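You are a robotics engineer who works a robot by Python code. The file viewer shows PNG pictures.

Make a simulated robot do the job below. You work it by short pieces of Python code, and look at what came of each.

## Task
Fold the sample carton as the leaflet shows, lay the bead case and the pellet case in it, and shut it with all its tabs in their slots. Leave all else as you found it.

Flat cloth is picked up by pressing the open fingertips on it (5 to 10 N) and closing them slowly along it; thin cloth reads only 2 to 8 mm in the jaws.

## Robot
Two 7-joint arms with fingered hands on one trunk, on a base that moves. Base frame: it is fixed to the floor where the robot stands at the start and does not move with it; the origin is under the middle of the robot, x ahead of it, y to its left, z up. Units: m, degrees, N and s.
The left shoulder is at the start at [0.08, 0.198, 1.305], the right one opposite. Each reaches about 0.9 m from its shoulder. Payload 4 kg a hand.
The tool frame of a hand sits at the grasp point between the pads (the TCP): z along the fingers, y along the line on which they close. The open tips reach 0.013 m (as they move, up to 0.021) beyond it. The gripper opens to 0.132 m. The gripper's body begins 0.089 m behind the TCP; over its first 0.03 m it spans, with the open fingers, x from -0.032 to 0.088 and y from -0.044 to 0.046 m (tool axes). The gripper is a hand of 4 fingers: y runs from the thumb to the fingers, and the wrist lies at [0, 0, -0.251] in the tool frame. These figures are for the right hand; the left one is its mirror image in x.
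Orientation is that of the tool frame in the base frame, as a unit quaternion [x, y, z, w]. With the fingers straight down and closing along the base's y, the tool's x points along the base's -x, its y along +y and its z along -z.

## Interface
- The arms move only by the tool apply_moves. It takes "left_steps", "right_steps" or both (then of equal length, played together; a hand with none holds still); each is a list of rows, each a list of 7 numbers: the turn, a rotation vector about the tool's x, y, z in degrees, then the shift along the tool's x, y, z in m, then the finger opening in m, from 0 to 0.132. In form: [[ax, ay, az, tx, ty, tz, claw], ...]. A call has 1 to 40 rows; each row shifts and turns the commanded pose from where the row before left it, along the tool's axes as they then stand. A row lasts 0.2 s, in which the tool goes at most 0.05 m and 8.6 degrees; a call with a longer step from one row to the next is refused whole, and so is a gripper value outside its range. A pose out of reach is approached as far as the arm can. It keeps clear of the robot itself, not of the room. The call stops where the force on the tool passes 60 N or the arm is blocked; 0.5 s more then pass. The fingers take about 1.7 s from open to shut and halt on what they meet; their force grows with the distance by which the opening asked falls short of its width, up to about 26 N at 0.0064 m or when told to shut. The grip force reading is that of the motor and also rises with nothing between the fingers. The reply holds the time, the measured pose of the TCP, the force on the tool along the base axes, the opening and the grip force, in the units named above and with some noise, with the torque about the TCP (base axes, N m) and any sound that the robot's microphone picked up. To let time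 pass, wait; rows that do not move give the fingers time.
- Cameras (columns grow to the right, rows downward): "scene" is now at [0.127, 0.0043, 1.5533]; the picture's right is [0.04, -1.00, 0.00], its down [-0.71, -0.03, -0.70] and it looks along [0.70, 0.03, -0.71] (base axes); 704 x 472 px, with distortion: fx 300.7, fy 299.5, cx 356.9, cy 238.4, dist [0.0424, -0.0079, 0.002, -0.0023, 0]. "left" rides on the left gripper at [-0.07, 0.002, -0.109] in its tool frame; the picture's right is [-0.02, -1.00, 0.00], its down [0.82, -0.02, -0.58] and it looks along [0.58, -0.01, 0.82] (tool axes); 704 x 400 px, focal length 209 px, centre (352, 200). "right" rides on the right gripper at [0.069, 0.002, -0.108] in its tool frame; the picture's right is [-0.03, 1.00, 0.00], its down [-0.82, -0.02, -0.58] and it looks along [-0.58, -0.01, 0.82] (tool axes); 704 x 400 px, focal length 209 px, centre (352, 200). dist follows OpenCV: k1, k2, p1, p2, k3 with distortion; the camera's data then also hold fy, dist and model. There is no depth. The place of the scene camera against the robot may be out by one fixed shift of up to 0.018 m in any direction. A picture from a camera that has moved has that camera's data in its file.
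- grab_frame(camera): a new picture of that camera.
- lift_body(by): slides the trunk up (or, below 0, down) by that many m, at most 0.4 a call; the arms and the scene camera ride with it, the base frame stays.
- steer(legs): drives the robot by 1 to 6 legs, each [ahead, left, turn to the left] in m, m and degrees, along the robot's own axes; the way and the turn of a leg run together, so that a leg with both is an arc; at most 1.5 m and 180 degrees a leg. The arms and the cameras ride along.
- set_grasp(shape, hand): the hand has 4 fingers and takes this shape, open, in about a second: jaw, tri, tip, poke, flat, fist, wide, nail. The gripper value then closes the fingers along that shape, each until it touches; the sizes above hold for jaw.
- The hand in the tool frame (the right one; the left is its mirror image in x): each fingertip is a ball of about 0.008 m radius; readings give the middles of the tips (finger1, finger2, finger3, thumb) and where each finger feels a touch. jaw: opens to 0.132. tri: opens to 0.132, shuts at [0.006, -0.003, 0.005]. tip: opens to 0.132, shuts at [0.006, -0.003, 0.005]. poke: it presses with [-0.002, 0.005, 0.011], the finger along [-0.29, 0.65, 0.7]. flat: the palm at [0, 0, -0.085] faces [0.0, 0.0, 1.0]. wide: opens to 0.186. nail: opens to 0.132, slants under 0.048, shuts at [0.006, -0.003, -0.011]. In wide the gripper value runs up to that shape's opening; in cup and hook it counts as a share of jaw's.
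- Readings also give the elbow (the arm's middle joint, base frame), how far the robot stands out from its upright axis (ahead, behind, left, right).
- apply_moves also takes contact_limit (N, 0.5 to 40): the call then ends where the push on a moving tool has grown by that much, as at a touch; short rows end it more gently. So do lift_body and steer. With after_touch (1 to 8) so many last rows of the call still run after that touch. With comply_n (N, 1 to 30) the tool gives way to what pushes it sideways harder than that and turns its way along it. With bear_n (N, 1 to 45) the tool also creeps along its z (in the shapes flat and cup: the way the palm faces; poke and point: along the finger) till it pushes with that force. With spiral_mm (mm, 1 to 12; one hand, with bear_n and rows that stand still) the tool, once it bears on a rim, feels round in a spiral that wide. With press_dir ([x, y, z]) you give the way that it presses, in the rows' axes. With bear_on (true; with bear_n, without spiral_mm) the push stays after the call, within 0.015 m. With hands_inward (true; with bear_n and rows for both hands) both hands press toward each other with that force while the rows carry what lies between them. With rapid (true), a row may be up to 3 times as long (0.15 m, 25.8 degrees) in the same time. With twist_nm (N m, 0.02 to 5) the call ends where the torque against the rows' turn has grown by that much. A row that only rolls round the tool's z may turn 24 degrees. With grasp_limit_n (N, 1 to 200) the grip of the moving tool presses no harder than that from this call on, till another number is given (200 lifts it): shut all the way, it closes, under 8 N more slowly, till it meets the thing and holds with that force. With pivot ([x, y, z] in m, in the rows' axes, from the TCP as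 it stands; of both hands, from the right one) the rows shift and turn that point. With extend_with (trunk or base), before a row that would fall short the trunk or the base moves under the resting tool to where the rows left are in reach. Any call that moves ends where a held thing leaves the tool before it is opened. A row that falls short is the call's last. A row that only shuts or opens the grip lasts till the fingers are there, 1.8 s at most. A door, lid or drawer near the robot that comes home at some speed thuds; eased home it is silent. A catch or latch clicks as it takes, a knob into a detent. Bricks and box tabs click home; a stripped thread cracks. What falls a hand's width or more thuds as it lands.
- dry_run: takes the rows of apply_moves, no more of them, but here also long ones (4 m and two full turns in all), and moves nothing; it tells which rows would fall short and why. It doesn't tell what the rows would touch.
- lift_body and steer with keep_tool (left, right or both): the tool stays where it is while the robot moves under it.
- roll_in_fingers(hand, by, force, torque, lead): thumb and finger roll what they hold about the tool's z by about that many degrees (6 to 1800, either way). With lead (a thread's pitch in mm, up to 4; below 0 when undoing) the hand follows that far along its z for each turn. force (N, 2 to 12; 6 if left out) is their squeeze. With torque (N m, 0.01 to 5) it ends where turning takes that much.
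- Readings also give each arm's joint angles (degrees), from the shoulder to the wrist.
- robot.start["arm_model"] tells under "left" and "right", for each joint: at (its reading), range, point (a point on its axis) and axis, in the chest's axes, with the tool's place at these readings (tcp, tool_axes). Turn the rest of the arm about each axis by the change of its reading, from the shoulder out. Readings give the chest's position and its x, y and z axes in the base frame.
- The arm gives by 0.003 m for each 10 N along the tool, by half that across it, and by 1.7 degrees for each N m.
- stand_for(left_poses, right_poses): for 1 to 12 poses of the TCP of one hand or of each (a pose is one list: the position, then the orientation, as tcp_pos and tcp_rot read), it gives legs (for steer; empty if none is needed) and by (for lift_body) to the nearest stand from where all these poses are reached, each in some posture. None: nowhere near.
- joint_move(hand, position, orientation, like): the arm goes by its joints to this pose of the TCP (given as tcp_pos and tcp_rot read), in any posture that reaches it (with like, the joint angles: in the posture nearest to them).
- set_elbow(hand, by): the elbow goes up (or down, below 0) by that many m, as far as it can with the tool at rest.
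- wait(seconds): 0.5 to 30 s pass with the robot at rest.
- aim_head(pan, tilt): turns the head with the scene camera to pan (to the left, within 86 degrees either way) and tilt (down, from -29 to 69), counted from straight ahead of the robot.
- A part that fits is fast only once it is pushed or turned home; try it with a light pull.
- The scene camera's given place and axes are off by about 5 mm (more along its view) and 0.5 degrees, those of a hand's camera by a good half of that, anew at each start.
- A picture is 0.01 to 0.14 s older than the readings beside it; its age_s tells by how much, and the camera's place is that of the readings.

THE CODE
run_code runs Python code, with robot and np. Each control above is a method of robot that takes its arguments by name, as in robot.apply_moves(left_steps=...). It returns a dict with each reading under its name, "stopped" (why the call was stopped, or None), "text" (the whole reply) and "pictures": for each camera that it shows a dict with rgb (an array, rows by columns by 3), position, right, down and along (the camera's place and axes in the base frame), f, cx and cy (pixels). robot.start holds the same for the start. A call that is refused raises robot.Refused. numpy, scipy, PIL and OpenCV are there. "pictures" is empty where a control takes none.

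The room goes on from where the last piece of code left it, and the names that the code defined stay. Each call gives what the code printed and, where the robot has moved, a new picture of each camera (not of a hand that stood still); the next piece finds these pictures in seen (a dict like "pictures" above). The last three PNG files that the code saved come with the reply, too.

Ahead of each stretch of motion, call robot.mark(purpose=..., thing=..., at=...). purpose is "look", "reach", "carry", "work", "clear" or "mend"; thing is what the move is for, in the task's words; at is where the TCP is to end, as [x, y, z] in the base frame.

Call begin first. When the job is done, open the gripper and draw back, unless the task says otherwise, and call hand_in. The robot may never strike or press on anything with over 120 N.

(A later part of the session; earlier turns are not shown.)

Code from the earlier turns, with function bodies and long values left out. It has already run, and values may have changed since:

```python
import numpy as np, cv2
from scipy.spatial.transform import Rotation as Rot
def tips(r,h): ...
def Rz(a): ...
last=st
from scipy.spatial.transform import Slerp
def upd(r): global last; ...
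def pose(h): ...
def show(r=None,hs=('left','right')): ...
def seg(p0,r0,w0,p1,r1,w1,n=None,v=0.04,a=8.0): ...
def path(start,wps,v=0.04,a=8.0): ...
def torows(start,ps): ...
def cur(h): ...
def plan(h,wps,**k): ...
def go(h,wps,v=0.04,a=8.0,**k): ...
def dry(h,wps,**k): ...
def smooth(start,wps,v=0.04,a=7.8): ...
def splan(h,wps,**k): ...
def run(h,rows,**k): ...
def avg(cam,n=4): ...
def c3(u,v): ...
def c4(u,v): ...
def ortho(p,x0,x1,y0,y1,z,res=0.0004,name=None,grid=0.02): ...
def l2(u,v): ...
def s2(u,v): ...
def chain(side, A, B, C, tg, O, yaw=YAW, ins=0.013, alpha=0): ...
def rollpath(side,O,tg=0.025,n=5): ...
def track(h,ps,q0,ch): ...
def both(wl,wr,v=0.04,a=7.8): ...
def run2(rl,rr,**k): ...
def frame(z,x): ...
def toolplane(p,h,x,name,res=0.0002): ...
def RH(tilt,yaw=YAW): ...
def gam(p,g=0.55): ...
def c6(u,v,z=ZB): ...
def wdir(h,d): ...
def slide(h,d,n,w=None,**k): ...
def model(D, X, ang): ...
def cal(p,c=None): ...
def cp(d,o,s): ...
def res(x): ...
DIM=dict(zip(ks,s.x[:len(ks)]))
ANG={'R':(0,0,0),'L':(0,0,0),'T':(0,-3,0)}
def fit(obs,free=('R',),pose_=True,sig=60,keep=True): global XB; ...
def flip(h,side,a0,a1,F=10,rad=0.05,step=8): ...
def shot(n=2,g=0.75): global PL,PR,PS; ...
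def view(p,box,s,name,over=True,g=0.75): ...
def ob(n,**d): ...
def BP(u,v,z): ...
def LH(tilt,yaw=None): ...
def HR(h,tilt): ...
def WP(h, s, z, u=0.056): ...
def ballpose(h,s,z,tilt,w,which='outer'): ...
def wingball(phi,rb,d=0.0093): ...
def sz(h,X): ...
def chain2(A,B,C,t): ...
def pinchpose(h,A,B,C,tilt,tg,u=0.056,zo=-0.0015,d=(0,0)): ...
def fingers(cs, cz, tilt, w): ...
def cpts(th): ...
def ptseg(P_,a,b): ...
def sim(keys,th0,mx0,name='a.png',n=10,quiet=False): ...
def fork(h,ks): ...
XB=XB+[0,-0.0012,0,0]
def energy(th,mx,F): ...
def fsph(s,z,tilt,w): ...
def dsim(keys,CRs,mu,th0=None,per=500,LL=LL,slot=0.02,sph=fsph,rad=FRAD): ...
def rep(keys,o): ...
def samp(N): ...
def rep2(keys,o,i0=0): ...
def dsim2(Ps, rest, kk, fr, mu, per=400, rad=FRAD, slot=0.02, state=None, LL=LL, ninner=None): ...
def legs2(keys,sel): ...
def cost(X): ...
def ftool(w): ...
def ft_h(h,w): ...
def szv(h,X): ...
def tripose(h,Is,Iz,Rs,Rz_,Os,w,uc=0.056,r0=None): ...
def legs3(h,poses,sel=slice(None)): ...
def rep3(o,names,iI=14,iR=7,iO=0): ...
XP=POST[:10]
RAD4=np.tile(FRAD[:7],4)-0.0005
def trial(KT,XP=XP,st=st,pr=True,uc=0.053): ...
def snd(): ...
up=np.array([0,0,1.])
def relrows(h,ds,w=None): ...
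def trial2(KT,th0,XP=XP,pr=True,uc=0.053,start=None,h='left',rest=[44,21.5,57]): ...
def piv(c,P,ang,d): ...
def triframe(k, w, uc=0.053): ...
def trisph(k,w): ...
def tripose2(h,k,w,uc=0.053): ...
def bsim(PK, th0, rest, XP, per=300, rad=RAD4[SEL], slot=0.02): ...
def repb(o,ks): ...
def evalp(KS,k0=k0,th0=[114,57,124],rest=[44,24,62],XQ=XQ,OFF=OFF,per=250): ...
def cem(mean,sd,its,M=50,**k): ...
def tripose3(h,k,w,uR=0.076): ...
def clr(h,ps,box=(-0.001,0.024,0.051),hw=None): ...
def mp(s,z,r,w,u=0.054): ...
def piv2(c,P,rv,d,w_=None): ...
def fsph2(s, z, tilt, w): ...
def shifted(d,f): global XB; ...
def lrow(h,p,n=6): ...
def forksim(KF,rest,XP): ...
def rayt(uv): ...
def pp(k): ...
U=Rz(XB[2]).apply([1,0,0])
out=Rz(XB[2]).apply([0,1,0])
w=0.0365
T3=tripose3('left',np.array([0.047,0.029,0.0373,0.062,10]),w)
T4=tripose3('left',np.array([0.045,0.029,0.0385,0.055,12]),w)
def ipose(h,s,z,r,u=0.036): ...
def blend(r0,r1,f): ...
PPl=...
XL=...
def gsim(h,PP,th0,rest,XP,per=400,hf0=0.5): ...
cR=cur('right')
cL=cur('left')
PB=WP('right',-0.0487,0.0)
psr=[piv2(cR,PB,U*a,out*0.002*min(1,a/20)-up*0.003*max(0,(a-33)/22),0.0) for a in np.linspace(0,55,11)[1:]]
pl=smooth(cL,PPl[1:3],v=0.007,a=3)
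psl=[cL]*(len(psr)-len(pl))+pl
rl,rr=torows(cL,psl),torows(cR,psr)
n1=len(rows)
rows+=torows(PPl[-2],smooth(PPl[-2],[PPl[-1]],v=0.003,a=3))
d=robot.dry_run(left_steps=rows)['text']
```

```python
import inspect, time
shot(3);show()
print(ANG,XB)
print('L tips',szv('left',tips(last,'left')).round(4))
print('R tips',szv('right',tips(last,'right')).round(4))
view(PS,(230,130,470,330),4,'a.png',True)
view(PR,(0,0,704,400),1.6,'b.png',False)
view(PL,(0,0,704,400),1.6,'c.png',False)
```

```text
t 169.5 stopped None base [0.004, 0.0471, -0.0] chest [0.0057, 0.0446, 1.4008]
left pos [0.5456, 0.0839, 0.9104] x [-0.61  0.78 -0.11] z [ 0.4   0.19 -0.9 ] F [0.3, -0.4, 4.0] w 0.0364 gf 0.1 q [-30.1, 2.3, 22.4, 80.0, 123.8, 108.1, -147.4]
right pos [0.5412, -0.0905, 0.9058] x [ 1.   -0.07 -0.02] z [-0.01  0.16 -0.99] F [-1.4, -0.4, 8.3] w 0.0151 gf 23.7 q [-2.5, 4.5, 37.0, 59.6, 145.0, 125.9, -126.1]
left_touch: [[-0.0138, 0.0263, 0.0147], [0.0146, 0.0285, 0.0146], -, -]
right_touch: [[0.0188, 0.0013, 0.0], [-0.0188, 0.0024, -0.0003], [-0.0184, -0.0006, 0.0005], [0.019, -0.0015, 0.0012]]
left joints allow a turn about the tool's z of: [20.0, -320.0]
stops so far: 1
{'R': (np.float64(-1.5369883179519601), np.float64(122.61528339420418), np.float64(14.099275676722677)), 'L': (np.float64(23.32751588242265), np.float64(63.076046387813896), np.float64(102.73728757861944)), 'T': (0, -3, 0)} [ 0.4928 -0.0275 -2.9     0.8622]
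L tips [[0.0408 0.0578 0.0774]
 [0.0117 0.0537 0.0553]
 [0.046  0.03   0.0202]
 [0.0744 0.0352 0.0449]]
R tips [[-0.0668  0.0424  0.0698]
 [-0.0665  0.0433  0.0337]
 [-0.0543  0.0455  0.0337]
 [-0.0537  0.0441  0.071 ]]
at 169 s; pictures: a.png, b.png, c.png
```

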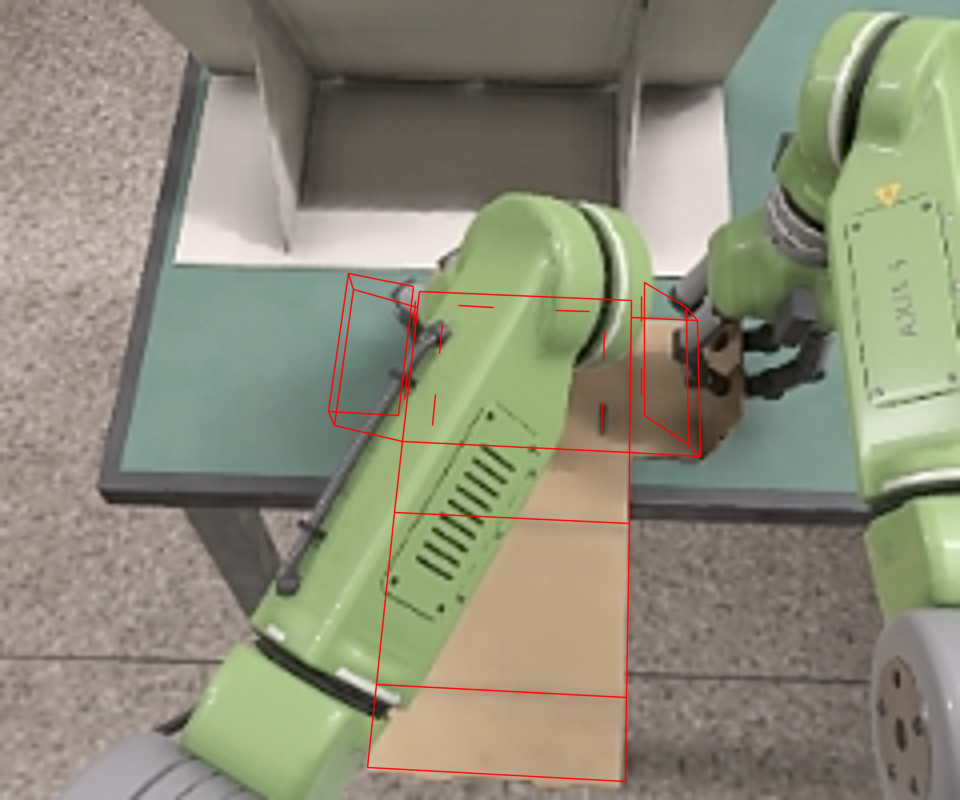

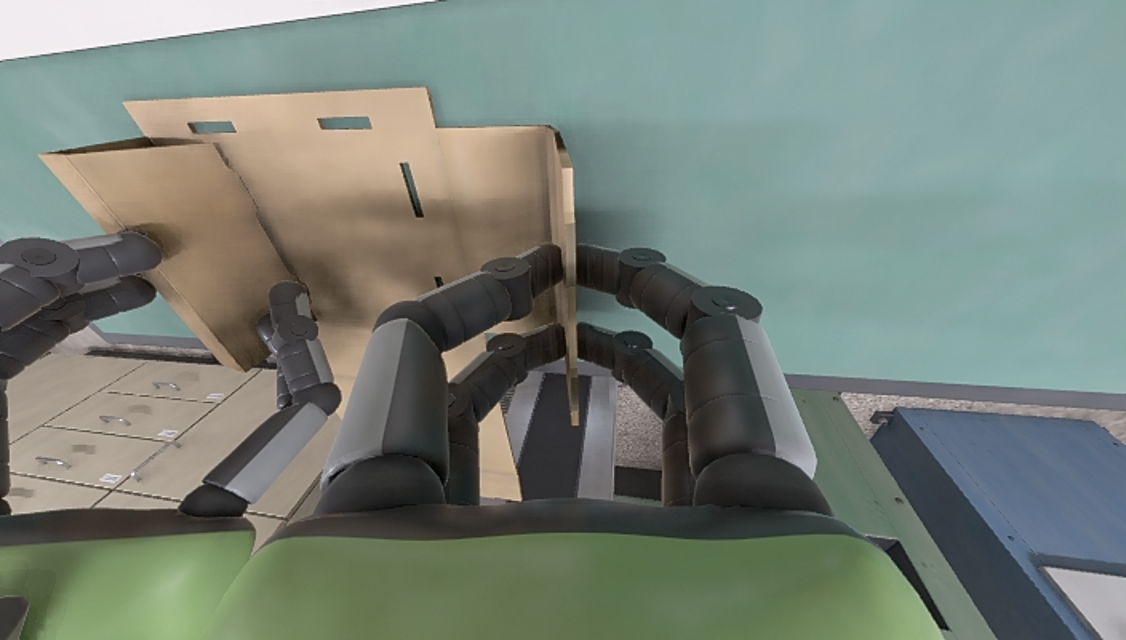

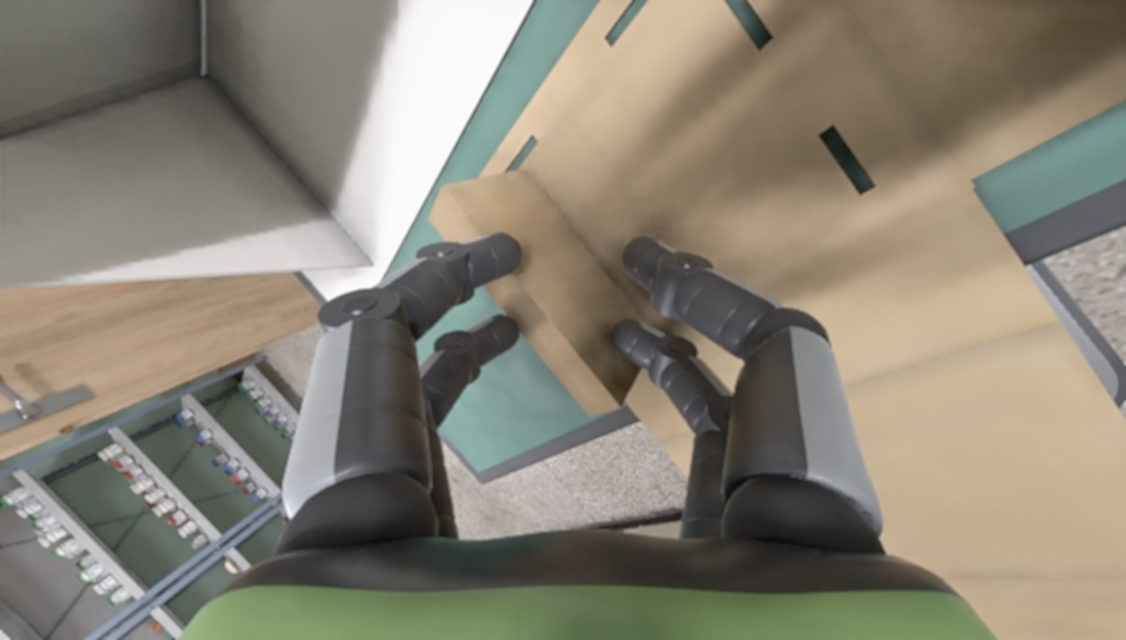

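```python
ANG['L']=(105,75,95)
view(PR,(10,50,230,250),5,'a.png',False)
view(PL,(250,70,430,280),5,'b.png',False)
```

```text
at 169 s; pictures: a.png, b.png
```

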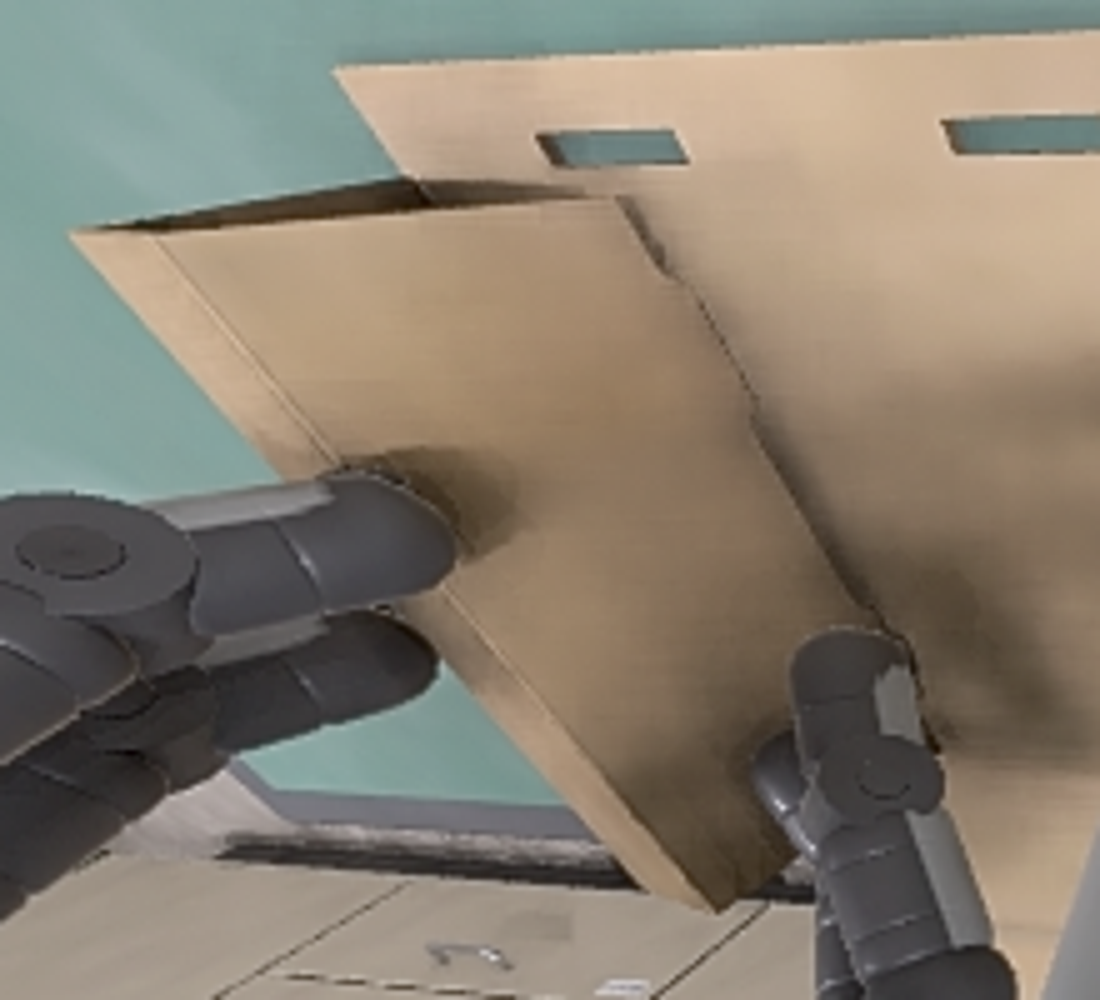

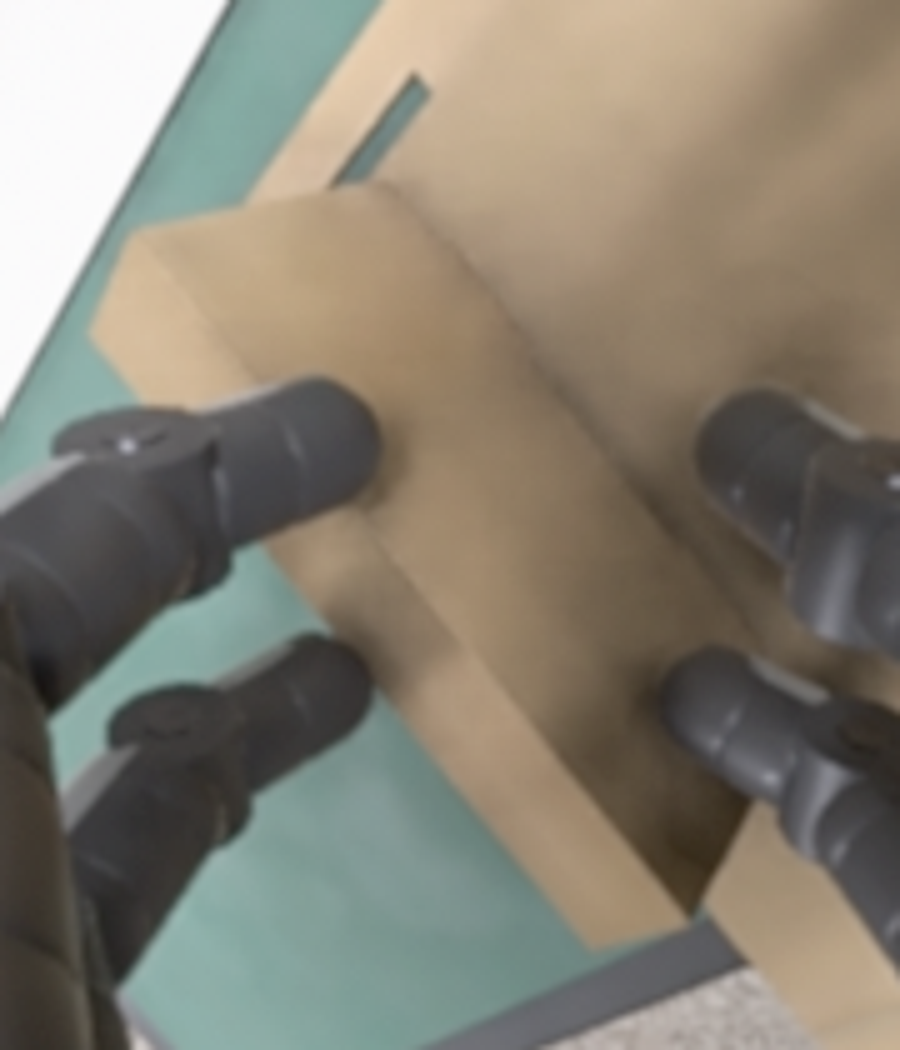

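```python
oa=ob('a',bFL=(333,68),LBf=(68,230),LCf=(155,234),LDf=(617,198),LCn=(718,910),LAf=(418,178),LF0=(545,148),LF1=(682,146))
ob_=ob('b',LBf=(90,333),LCf=(135,235),LDf=(372,183),LBn=(590,950),LCn=(692,918))
X,an=fit([oa,ob_],free=('L',),keep=False)
print(cpts(an['L']).round(4))
X,an=fit([oa],free=('L',),keep=False)
print(cpts(an['L']).round(4))
print(DIM)
```

```text
pose [ 0.4919 -0.0271 -3.339   0.8622] {'L': array([106.6,  66.4,  88.3])} rms 0.97
[[0.     0.    ]
 [0.0139 0.0467]
 [0.034  0.0491]
 [0.0414 0.0003]]
pose [ 0.4919 -0.0276 -3.4154  0.8622] {'L': array([107. ,  64. ,  87.6])} rms 0.59
[[0.     0.    ]
 [0.0143 0.0466]
 [0.0342 0.0497]
 [0.0439 0.0013]]
{'Wd': np.float64(0.1582013074441441), 'Dp': np.float64(0.12723314679041017), 'Ww': np.float64(0.11261531268144265), 'tap': np.float64(0.0033239769371108652), 'LA': np.float64(0.04867342702381652), 'LB': np.float64(0.02023105903535076), 'LC': np.float64(0.04638483145160227), 'tab': np.float64(0.00303550453525397), 't0': np.float64(0.01651345015154537), 't1': np.float64(0.03780094747425357), 't2': np.float64(0.07577477340291097), 't3': np.float64(0.09647324207778572), 'sv': np.float64(0.01990882021816023), 's0': np.float64(0.014046470691415435), 's1': np.float64(0.03901061871412839), 's2': np.float64(0.07383740495813468), 's3': np.float64(0.09879563009480977), 'fu': np.float64(0.11568507596818274), 'f0': np.float64(0.03063605003451929), 'f1': np.float64(0.05604793355001121)}
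at 169 s; pictures: none, as the robot has not moved
```

```python
XB=np.array([0.4919,-0.0273,-3.3,0.8622]);ANG['L']=(106.7,65.5,88)
out=Rz(XB[2]).apply([0,1,0]);U=Rz(XB[2]).apply([1,0,0])
c=cur('left');T=tips(last,'left');print(szv('left',T).round(4))
Pc=T[0]-0.009*up
def cand(keys):
    return [c]+[piv2(c,Pc,-out*p+U*r,out*d+up*z) for p,r,d,z in keys]
for keys in [[(7,0,0.007,-0.001),(10,0,0.014,-0.001),(10,0,0.018,-0.001),(10,0,0.021,-0.001)],
             [(10,0,0.004,0.001),(14,0,0.010,0.001),(14,0,0.016,0.0005),(14,0,0.019,-0.001)],
             [(10,-5,0.005,0.001),(14,-5,0.011,0.001),(14,-2,0.017,0.0005),(14,0,0.020,-0.001)]]:
    print(keys);PP=cand(keys)
    o=gsim('left',PP,[106.7,65.5,88],[40,45,60],XP)
```

```text
[[0.0404 0.0578 0.0775]
 [0.0114 0.0537 0.0552]
 [0.046  0.03   0.0203]
 [0.0743 0.0352 0.0452]]
[(7, 0, 0.007, -0.001), (10, 0, 0.014, -0.001), (10, 0, 0.018, -0.001), (10, 0, 0.021, -0.001)]
[39, 23, 33, 57, 6, 50] A 106..106 B  69.. 70 C  95.. 99 t  25.. 25 tip  31.. 33  -1.. -1 FI   5..  8 FR   3..  4 FO   3..  6 oth   0..  0
[32, 20, 26, 57, -1, 49] A  99.. 99 B  79.. 80 C  96.. 99 t  27.. 28 tip  22.. 24  -1.. -0 FI   3..  5 FR   4..  5 FO   1..  4 oth   0..  0
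[28, 20, 22, 57, -5, 49] A  94.. 95 B  84.. 85 C  97.. 99 t  27.. 28 tip  17.. 18  -0.. -0 FI   3..  4 FR   4..  5 FO   0..  1 oth   0..  0
[25, 20, 19, 57, -8, 49] A  91.. 91 B  88.. 89 C  97.. 99 t  28.. 28 tip  14.. 15  -0..  0 FI   2..  4 FR   5..  5 FO   0..  1 oth   0..  0
[(10, 0, 0.004, 0.001), (14, 0, 0.01, 0.001), (14, 0, 0.016, 0.0005), (14, 0, 0.019, -0.001)]
[42, 22, 36, 59, 9, 51] A 108..109 B  62.. 65 C  95..101 t  26.. 26 tip  34.. 37  -1.. -0 FI   4..  7 FR   0..  0 FO   4..  7 oth   0..  0
[36, 19, 30, 59, 3, 49] A 103..104 B  68.. 70 C 101..105 t  30.. 30 tip  26.. 27   0..  1 FI   2..  4 FR   0..  1 FO   0..  3 oth   0..  0
[30, 18, 24, 58, -3, 48] A  97.. 98 B  77.. 80 C 101..105 t  30.. 31 tip  19.. 20   1..  1 FI   1..  2 FR   1..  3 FO   0..  1 oth   0..  0
[27, 17, 21, 57, -6, 47] A  93.. 96 B  82.. 86 C  97..105 t  31.. 31 tip  15.. 17  -0..  1 FI   1..  3 FR   4..  6 FO   0..  1 oth   0..  0
[(10, -5, 0.005, 0.001), (14, -5, 0.011, 0.001), (14, -2, 0.017, 0.0005), (14, 0, 0.02, -0.001)]
[43, 23, 34, 59, 8, 48] A 109..109 B  62.. 65 C  94.. 99 t  26.. 26 tip  36.. 38  -1.. -0 FI   5..  7 FR   0..  0 FO   3..  6 oth   0..  0
[37, 19, 28, 58, 2, 47] A 103..103 B  68.. 71 C  98..103 t  30.. 30 tip  28.. 29   0..  1 FI   2..  4 FR   0..  1 FO   0..  2 oth   0..  0
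[30, 19, 22, 58, -4, 47] A  96.. 97 B  79.. 82 C  98..102 t  30.. 31 tip  19.. 20   0..  1 FI   1..  3 FR   1..  3 FO   0..  1 oth   0..  0
[26, 17, 20, 57, -7, 47] A  92.. 94 B  85.. 87 C  98..102 t  31.. 31 tip  14.. 16  -0..  1 FI   1..  3 FR   5..  6 FO   0..  0 oth   0..  0
at 169 s; pictures: none, as the robot has not moved
```

```python
PP=cand([(7,0,0.007,-0.002),(10,0,0.014,-0.004)])
rows=splan('left',PP[1:],v=0.0016,a=2.0)
print(len(rows));print(robot.dry_run(left_steps=rows)['text'][:300])
robot.mark(purpose='work',thing='sample carton: left inner wall into its slots',at=[float(x) for x in PP[-1][0]])
run('left',rows);show();snd()
print(szv('left',tips(last,'left')).round(4))
shot(2);view(PR,(10,50,230,250),5,'a.png',False);view(PL,(250,70,430,280),5,'b.png',False)
```

```text
11
every row is in reach
left fingertips at the last pose, as now bent (base frame): [[0.575, 0.101, 0.913], [0.555, 0.131, 0.905], [0.523, 0.098, 0.877], [0.545, 0.069, 0.885]]
t 172.2 stopped None base [0.004, 0.0471, -0.0] chest [0.0036, 0.0445, 1.3998]
left pos [0.5467, 0.0967, 0.9094] x [-0.59  0.78 -0.22] z [ 0.56  0.2  -0.81] F [-5.5, -0.4, 19.1] w 0.0367 gf 0.1 q [-31.3, -3.8, 19.8, 86.5, 124.1, 94.3, -136.6]
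right pos [0.5409, -0.0916, 0.9047] x [ 1.   -0.07 -0.01] z [-0.    0.16 -0.99] F [2.6, -0.8, 5.6] w 0.015 gf 24.1 q [-2.5, 4.7, 36.8, 59.5, 145.1, 125.6, -125.9]
left_touch: [[-0.0142, 0.0271, 0.0147], [0.0136, 0.0278, 0.0135], [0.0243, -0.0225, 0.0079], -]
right_touch: [[0.0175, 0.0025, -0.0002], [-0.0169, 0.0026, 0.0003], [-0.0173, -0.0011, 0.0001], [0.0191, -0.0018, 0.0021]]
left joints allow a turn about the tool's z of: [40.0, -310.0]
stops so far: 1
[]
[[ 0.0262  0.0628  0.0768]
 [-0.0014  0.0552  0.0551]
 [ 0.0329  0.0244  0.0246]
 [ 0.0612  0.0336  0.0482]]
at 172 s; pictures: scene, left, a.png, b.png
```

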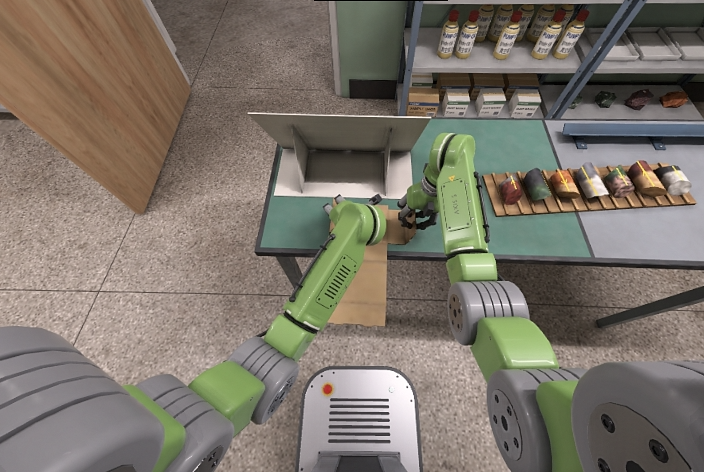

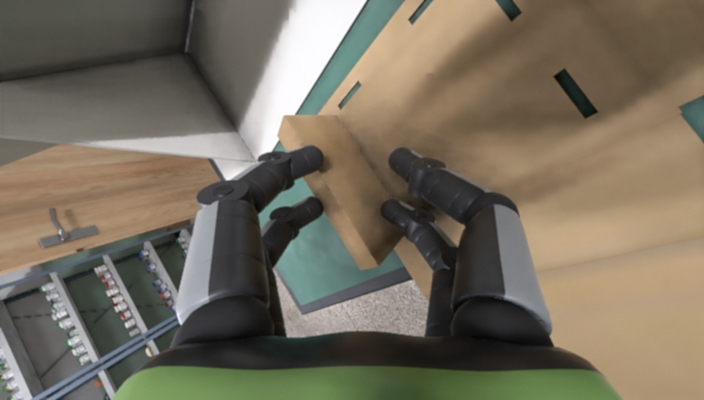

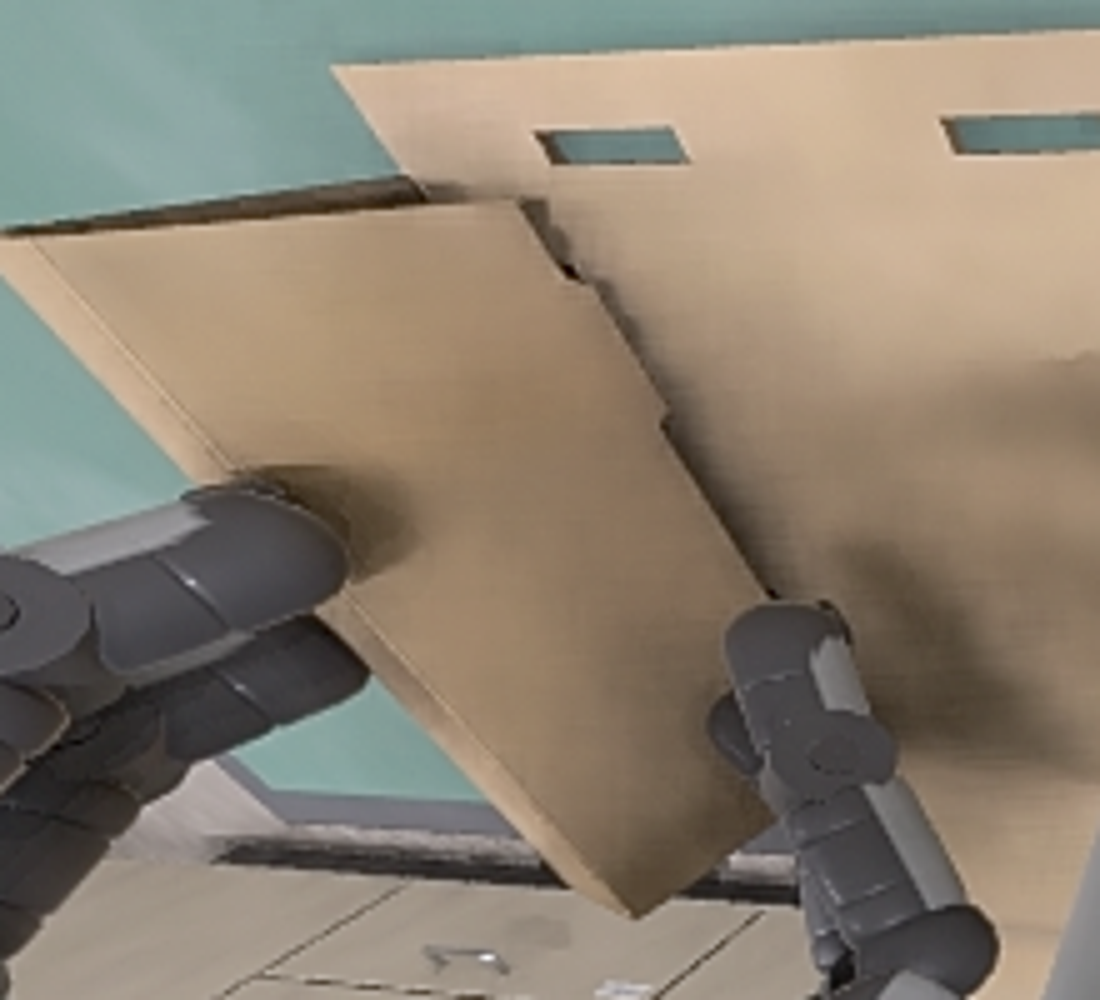

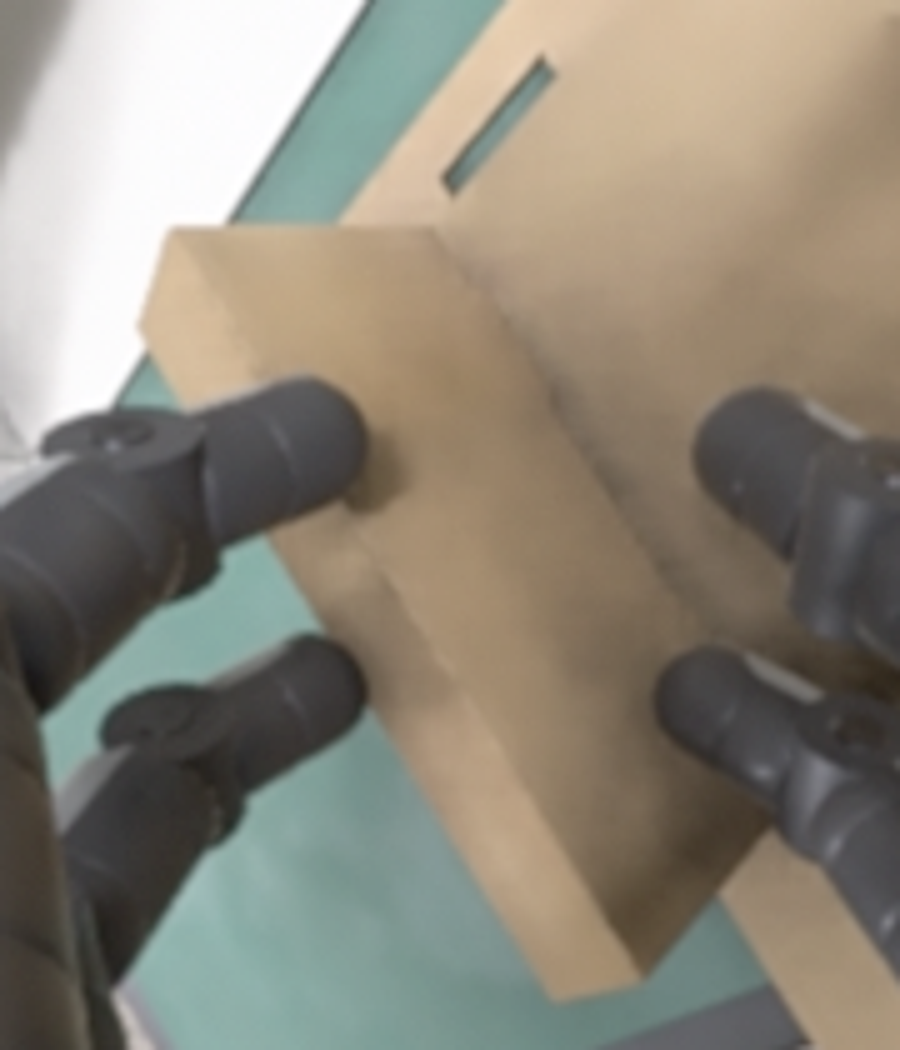

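```python
robot.mark(purpose='work',thing='sample carton: left tabs into their slots',at=[float(x) for x in pose('left')[0]+out*0.004-up*0.003])
slide('left',out*0.004,4);show();snd()
print(szv('left',tips(last,'left')).round(4))
shot(2);view(PR,(0,50,220,250),5,'a.png',False);view(PL,(250,70,430,280),5,'b.png',False)
```

```text
t 173.5 stopped None base [0.004, 0.0471, -0.0] chest [0.0035, 0.0447, 1.3998]
left pos [0.5465, 0.1013, 0.9086] x [-0.58  0.78 -0.22] z [ 0.56  0.19 -0.8 ] F [-5.9, 0.4, 20.6] w 0.0365 gf 0.0 q [-30.7, -4.2, 19.8, 86.9, 124.3, 93.7, -136.9]
right pos [0.5408, -0.0915, 0.9048] x [ 1.   -0.07 -0.01] z [-0.    0.16 -0.99] F [2.8, 0.0, 5.2] w 0.015 gf 24.0 q [-2.5, 4.7, 36.8, 59.5, 145.1, 125.6, -125.9]
left_touch: [[-0.0143, 0.0265, 0.0161], [0.0141, 0.0271, 0.0142], [0.024, -0.0229, 0.0077], -]
right_touch: [[0.0184, 0.0019, 0.0], [-0.0181, 0.0027, 0.0002], [-0.0182, -0.0011, -0.0006], [0.0191, -0.0023, 0.0025]]
left joints allow a turn about the tool's z of: [40.0, -310.0]
stops so far: 1
[]
[[ 0.0227  0.0611  0.0753]
 [-0.0062  0.0546  0.0543]
 [ 0.0287  0.0239  0.0243]
 [ 0.0566  0.0327  0.0478]]
at 173 s; pictures: scene, left, a.png, b.png
```

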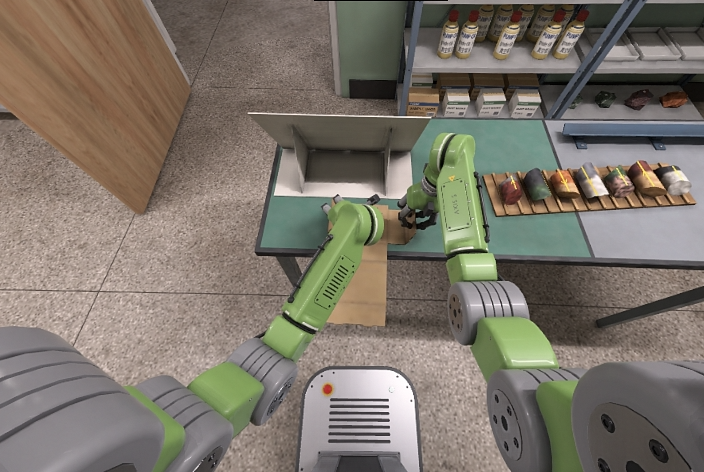

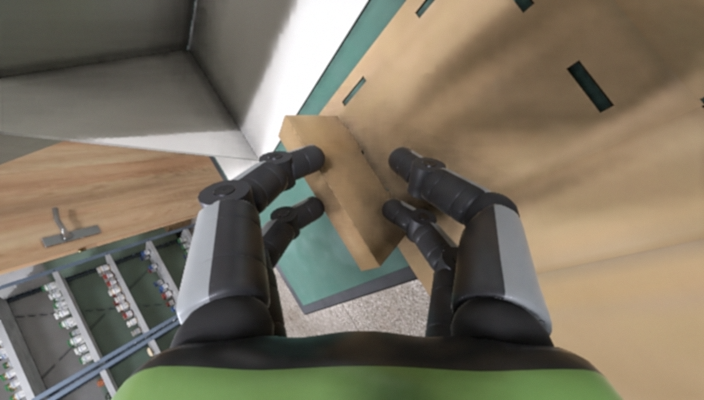

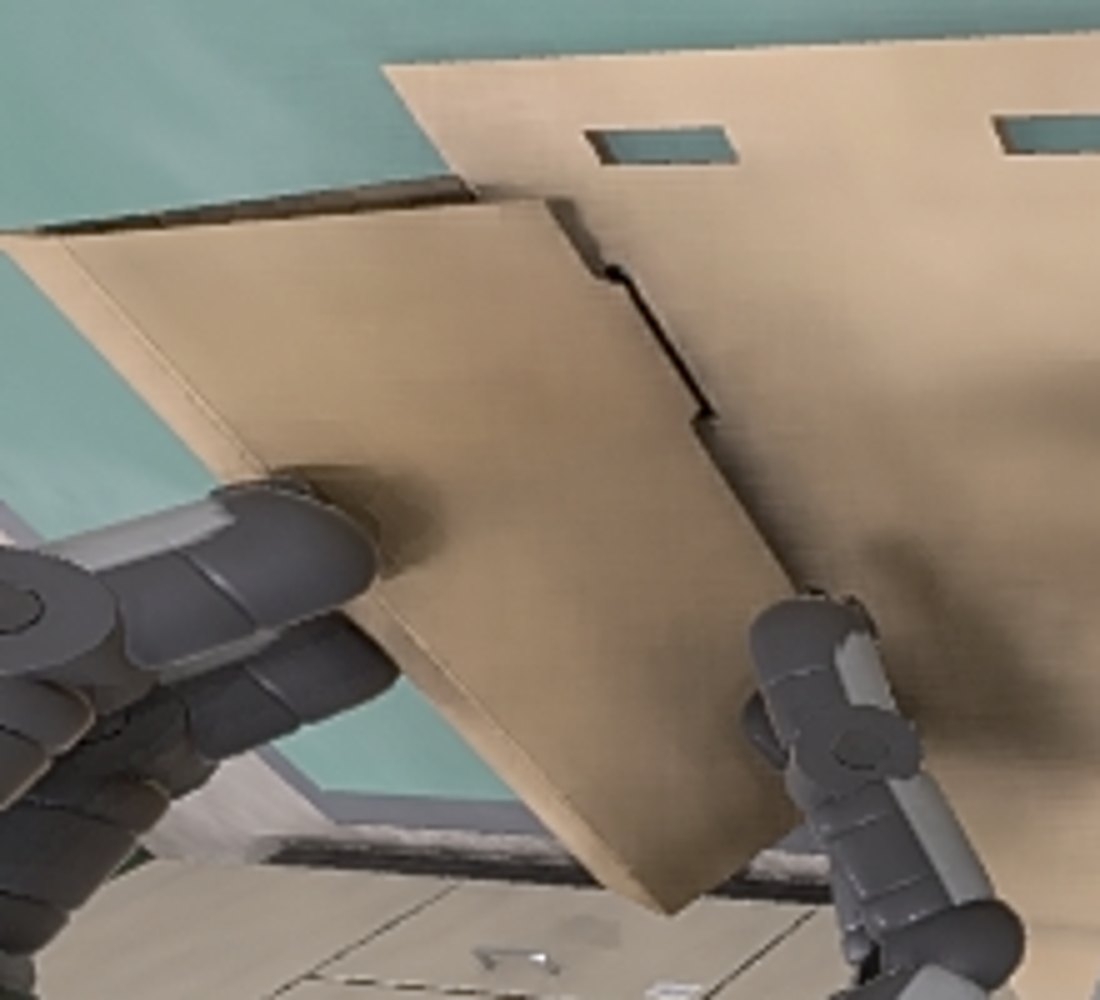

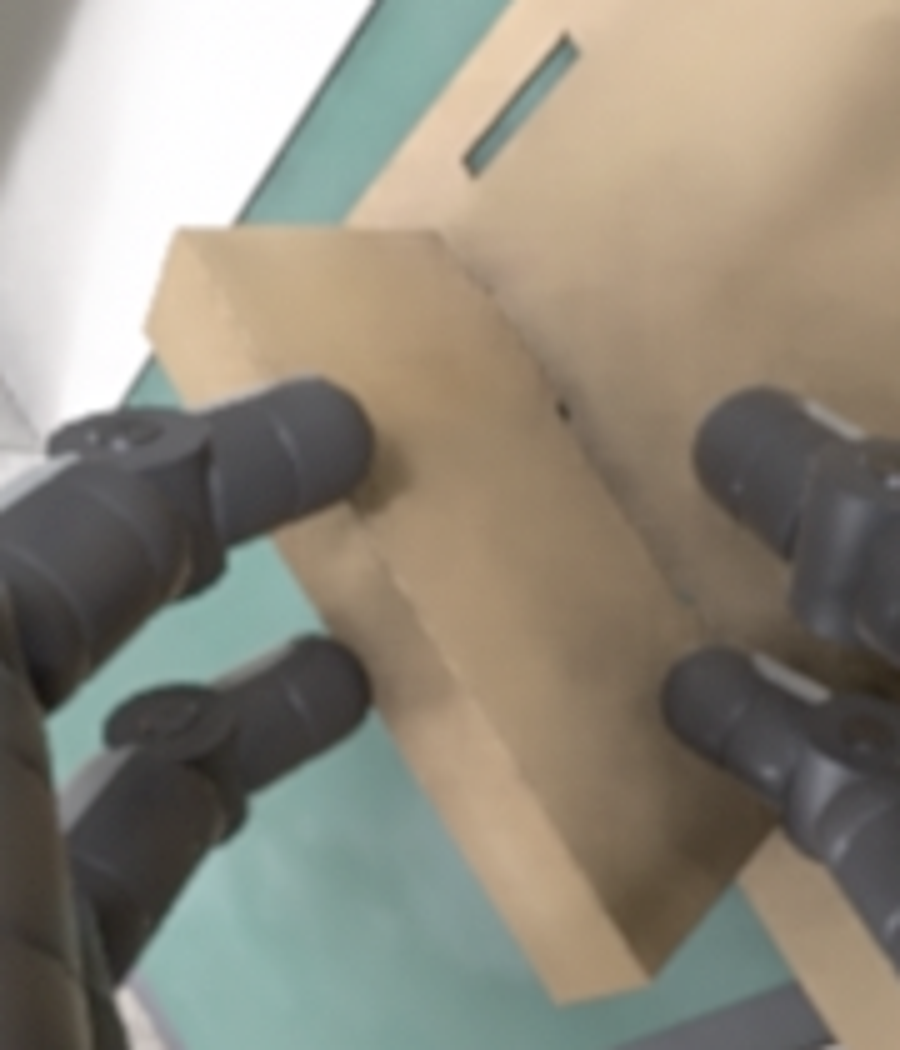

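```python
print(last['text'][-600:])
oa=ob('a',bFL=(385,68),LCf=(63,238),LDf=(545,200),LCn=(668,912),LAf=(458,178),LF0=(592,147),LF1=(730,145))
ob_=ob('b',LBf=(147,330),LCf=(178,230),LDf=(437,233),LBn=(560,1003),LCn=(652,980))
X,an=fit([oa,ob_],free=('L',),keep=False)
print(cpts(an['L']).round(4))
shot(5);view(PR,(95,75,195,190),9,'a.png',False)
```

```text
0071, 0.001]]
right_touch: [[0.0184, 0.0019, 0.0], [-0.0181, 0.0027, 0.0002], [-0.0182, -0.0011, -0.0006], [0.0191, -0.0023, 0.0025]]
right_joint angles: [-2.5, 4.7, 36.8, 59.5, 145.1, 125.6, -125.9]
right_elbow: [0.2394, -0.1449, 1.1334]
left joints allow a turn about the tool's z of: [40.0, -310.0]
trunk travel left (down, up): [-0.809, 0.031]
robot x, y, heading: [0.004, 0.0471, -0.0]
stands out: [0.631, 0.275, 0.29, 0.275]
chest position: [0.0035, 0.0447, 1.3998]
chest axes: [[1.0, 0.0006, 0.0012], [-0.0006, 1.0, 0.0005], [-0.0012, -0.0005, 1.0]]
head pan, tilt: [0.0, 62.0]
stops so far: 1
pose [ 0.4933 -0.0269 -3.2006  0.8622] {'L': array([85.4, 84.7, 92. ])} rms 0.61
[[ 0.      0.    ]
 [-0.0039  0.0485]
 [ 0.016   0.052 ]
 [ 0.0228  0.0031]]
at 173 s; pictures: a.png
```

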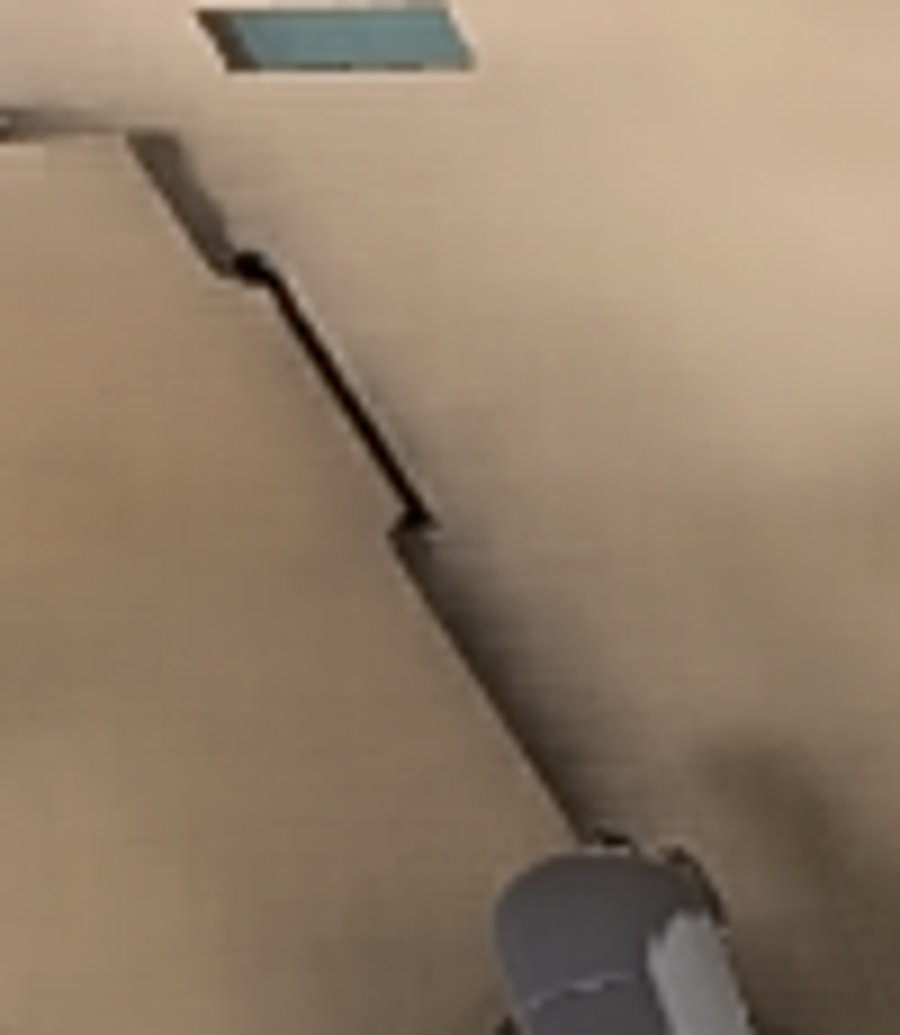

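```python
c=cur('left');T=tips(last,'left')
p=piv2(c,T[2],U*6,np.zeros(3))
rows=lrow('left',p,5)
print(robot.dry_run(left_steps=rows)['text'][:100])
robot.mark(purpose='work',thing='sample carton: press the left tabs into their slots',at=[float(x) for x in p[0]])
run('left',rows);show();snd()
print(szv('left',tips(last,'left')).round(4))
shot(3);view(PR,(0,50,220,250),5,'a.png',False);view(PL,(250,70,430,280),5,'b.png',False)
```

```text
every row is in reach
left fingertips at the last pose, as now bent (base frame): [[0.575, 0.101, 0.
t 175.0 stopped None base [0.004, 0.047, -0.0] chest [0.0062, 0.0452, 1.4]
left pos [0.547, 0.098, 0.9073] x [-0.58  0.8  -0.14] z [ 0.57  0.28 -0.78] F [-1.4, -1.5, 14.7] w 0.0361 gf 0.0 q [-33.8, -2.2, 19.4, 83.3, 117.5, 96.0, -136.7]
right pos [0.5408, -0.0917, 0.9046] x [ 1.   -0.07 -0.02] z [-0.    0.16 -0.99] F [0.0, 0.0, 7.3] w 0.015 gf 23.9 q [-2.6, 4.6, 36.9, 59.6, 145.1, 125.8, -125.9]
left_touch: [[-0.0132, 0.0251, 0.0143], [0.0143, 0.025, 0.0126], [0.0242, -0.0227, 0.0072], -]
right_touch: [[0.0184, 0.0021, 0.0003], [-0.0181, 0.0016, -0.0002], [-0.0184, -0.0015, 0.0004], [0.0194, -0.0016, 0.0015]]
left joints allow a turn about the tool's z of: [40.0, -310.0]
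stops so far: 1
[]
[[ 0.0275  0.0601  0.076 ]
 [-0.0017  0.0549  0.0548]
 [ 0.0299  0.0231  0.0239]
 [ 0.0582  0.0284  0.0484]]
at 175 s; pictures: scene, left, a.png, b.png
```

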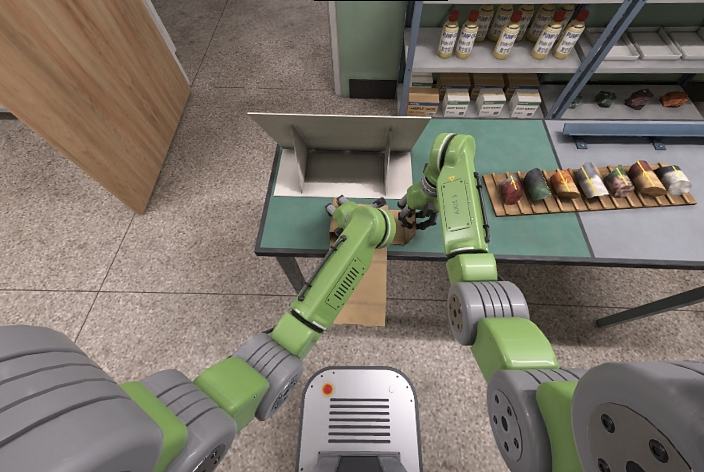

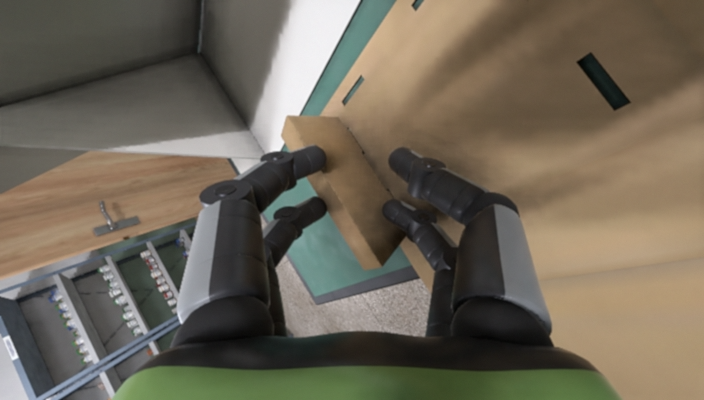

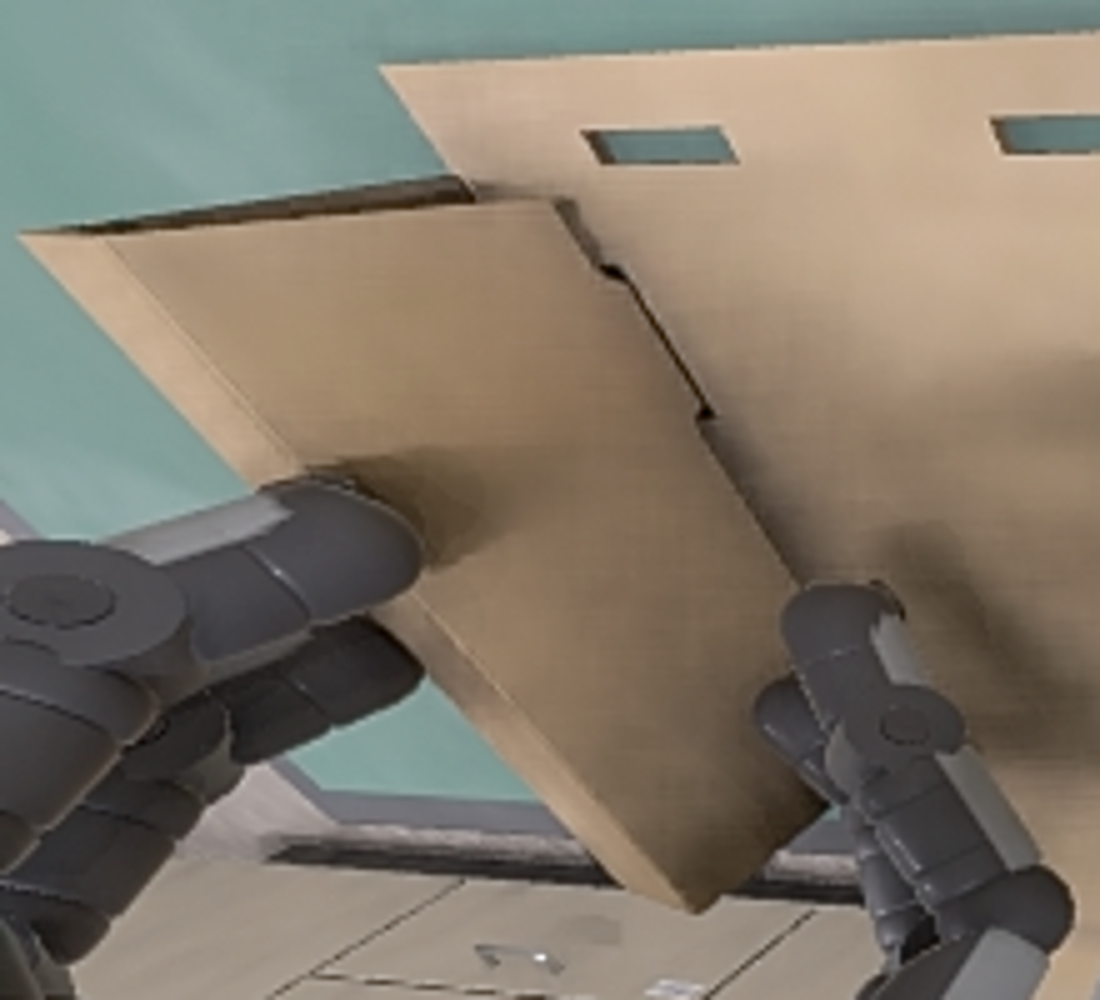

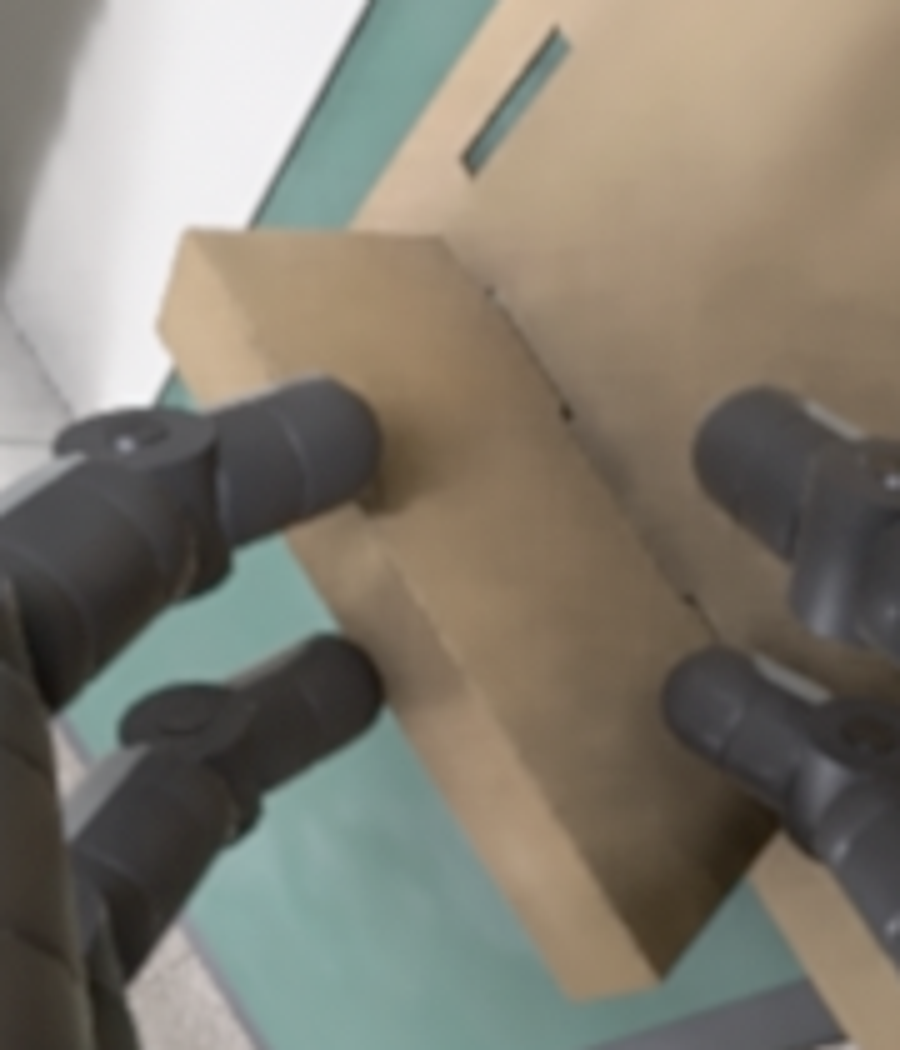

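```python
oa=ob('a',bFL=(381,68),LBf=(17,233),LCf=(103,238),LDf=(551,201),LCn=(695,910),LAf=(456,178),LF0=(590,147),LF1=(730,145))
ob_=ob('b',LBf=(158,328),LCf=(187,231),LDf=(442,238),LBn=(570,1000),LCn=(663,981))
X,an=fit([oa,ob_],free=('L',),keep=False)
print(cpts(an['L']).round(4))
X,an=fit([oa],free=('L',),keep=False)
print(cpts(an['L']).round(4))
```

```text
pose [ 0.4936 -0.0269 -3.154   0.8622] {'L': array([93.1, 79.9, 96.4])} rms 1.22
[[0.     0.    ]
 [0.0026 0.0486]
 [0.0227 0.0511]
 [0.0232 0.0017]]
pose [ 0.4921 -0.0256 -3.7763  0.8622] {'L': array([92.7, 79. , 96.7])} rms 0.46
[[0.     0.    ]
 [0.0023 0.0486]
 [0.0222 0.0516]
 [0.0237 0.0022]]
at 175 s; pictures: none, as the robot has not moved
```

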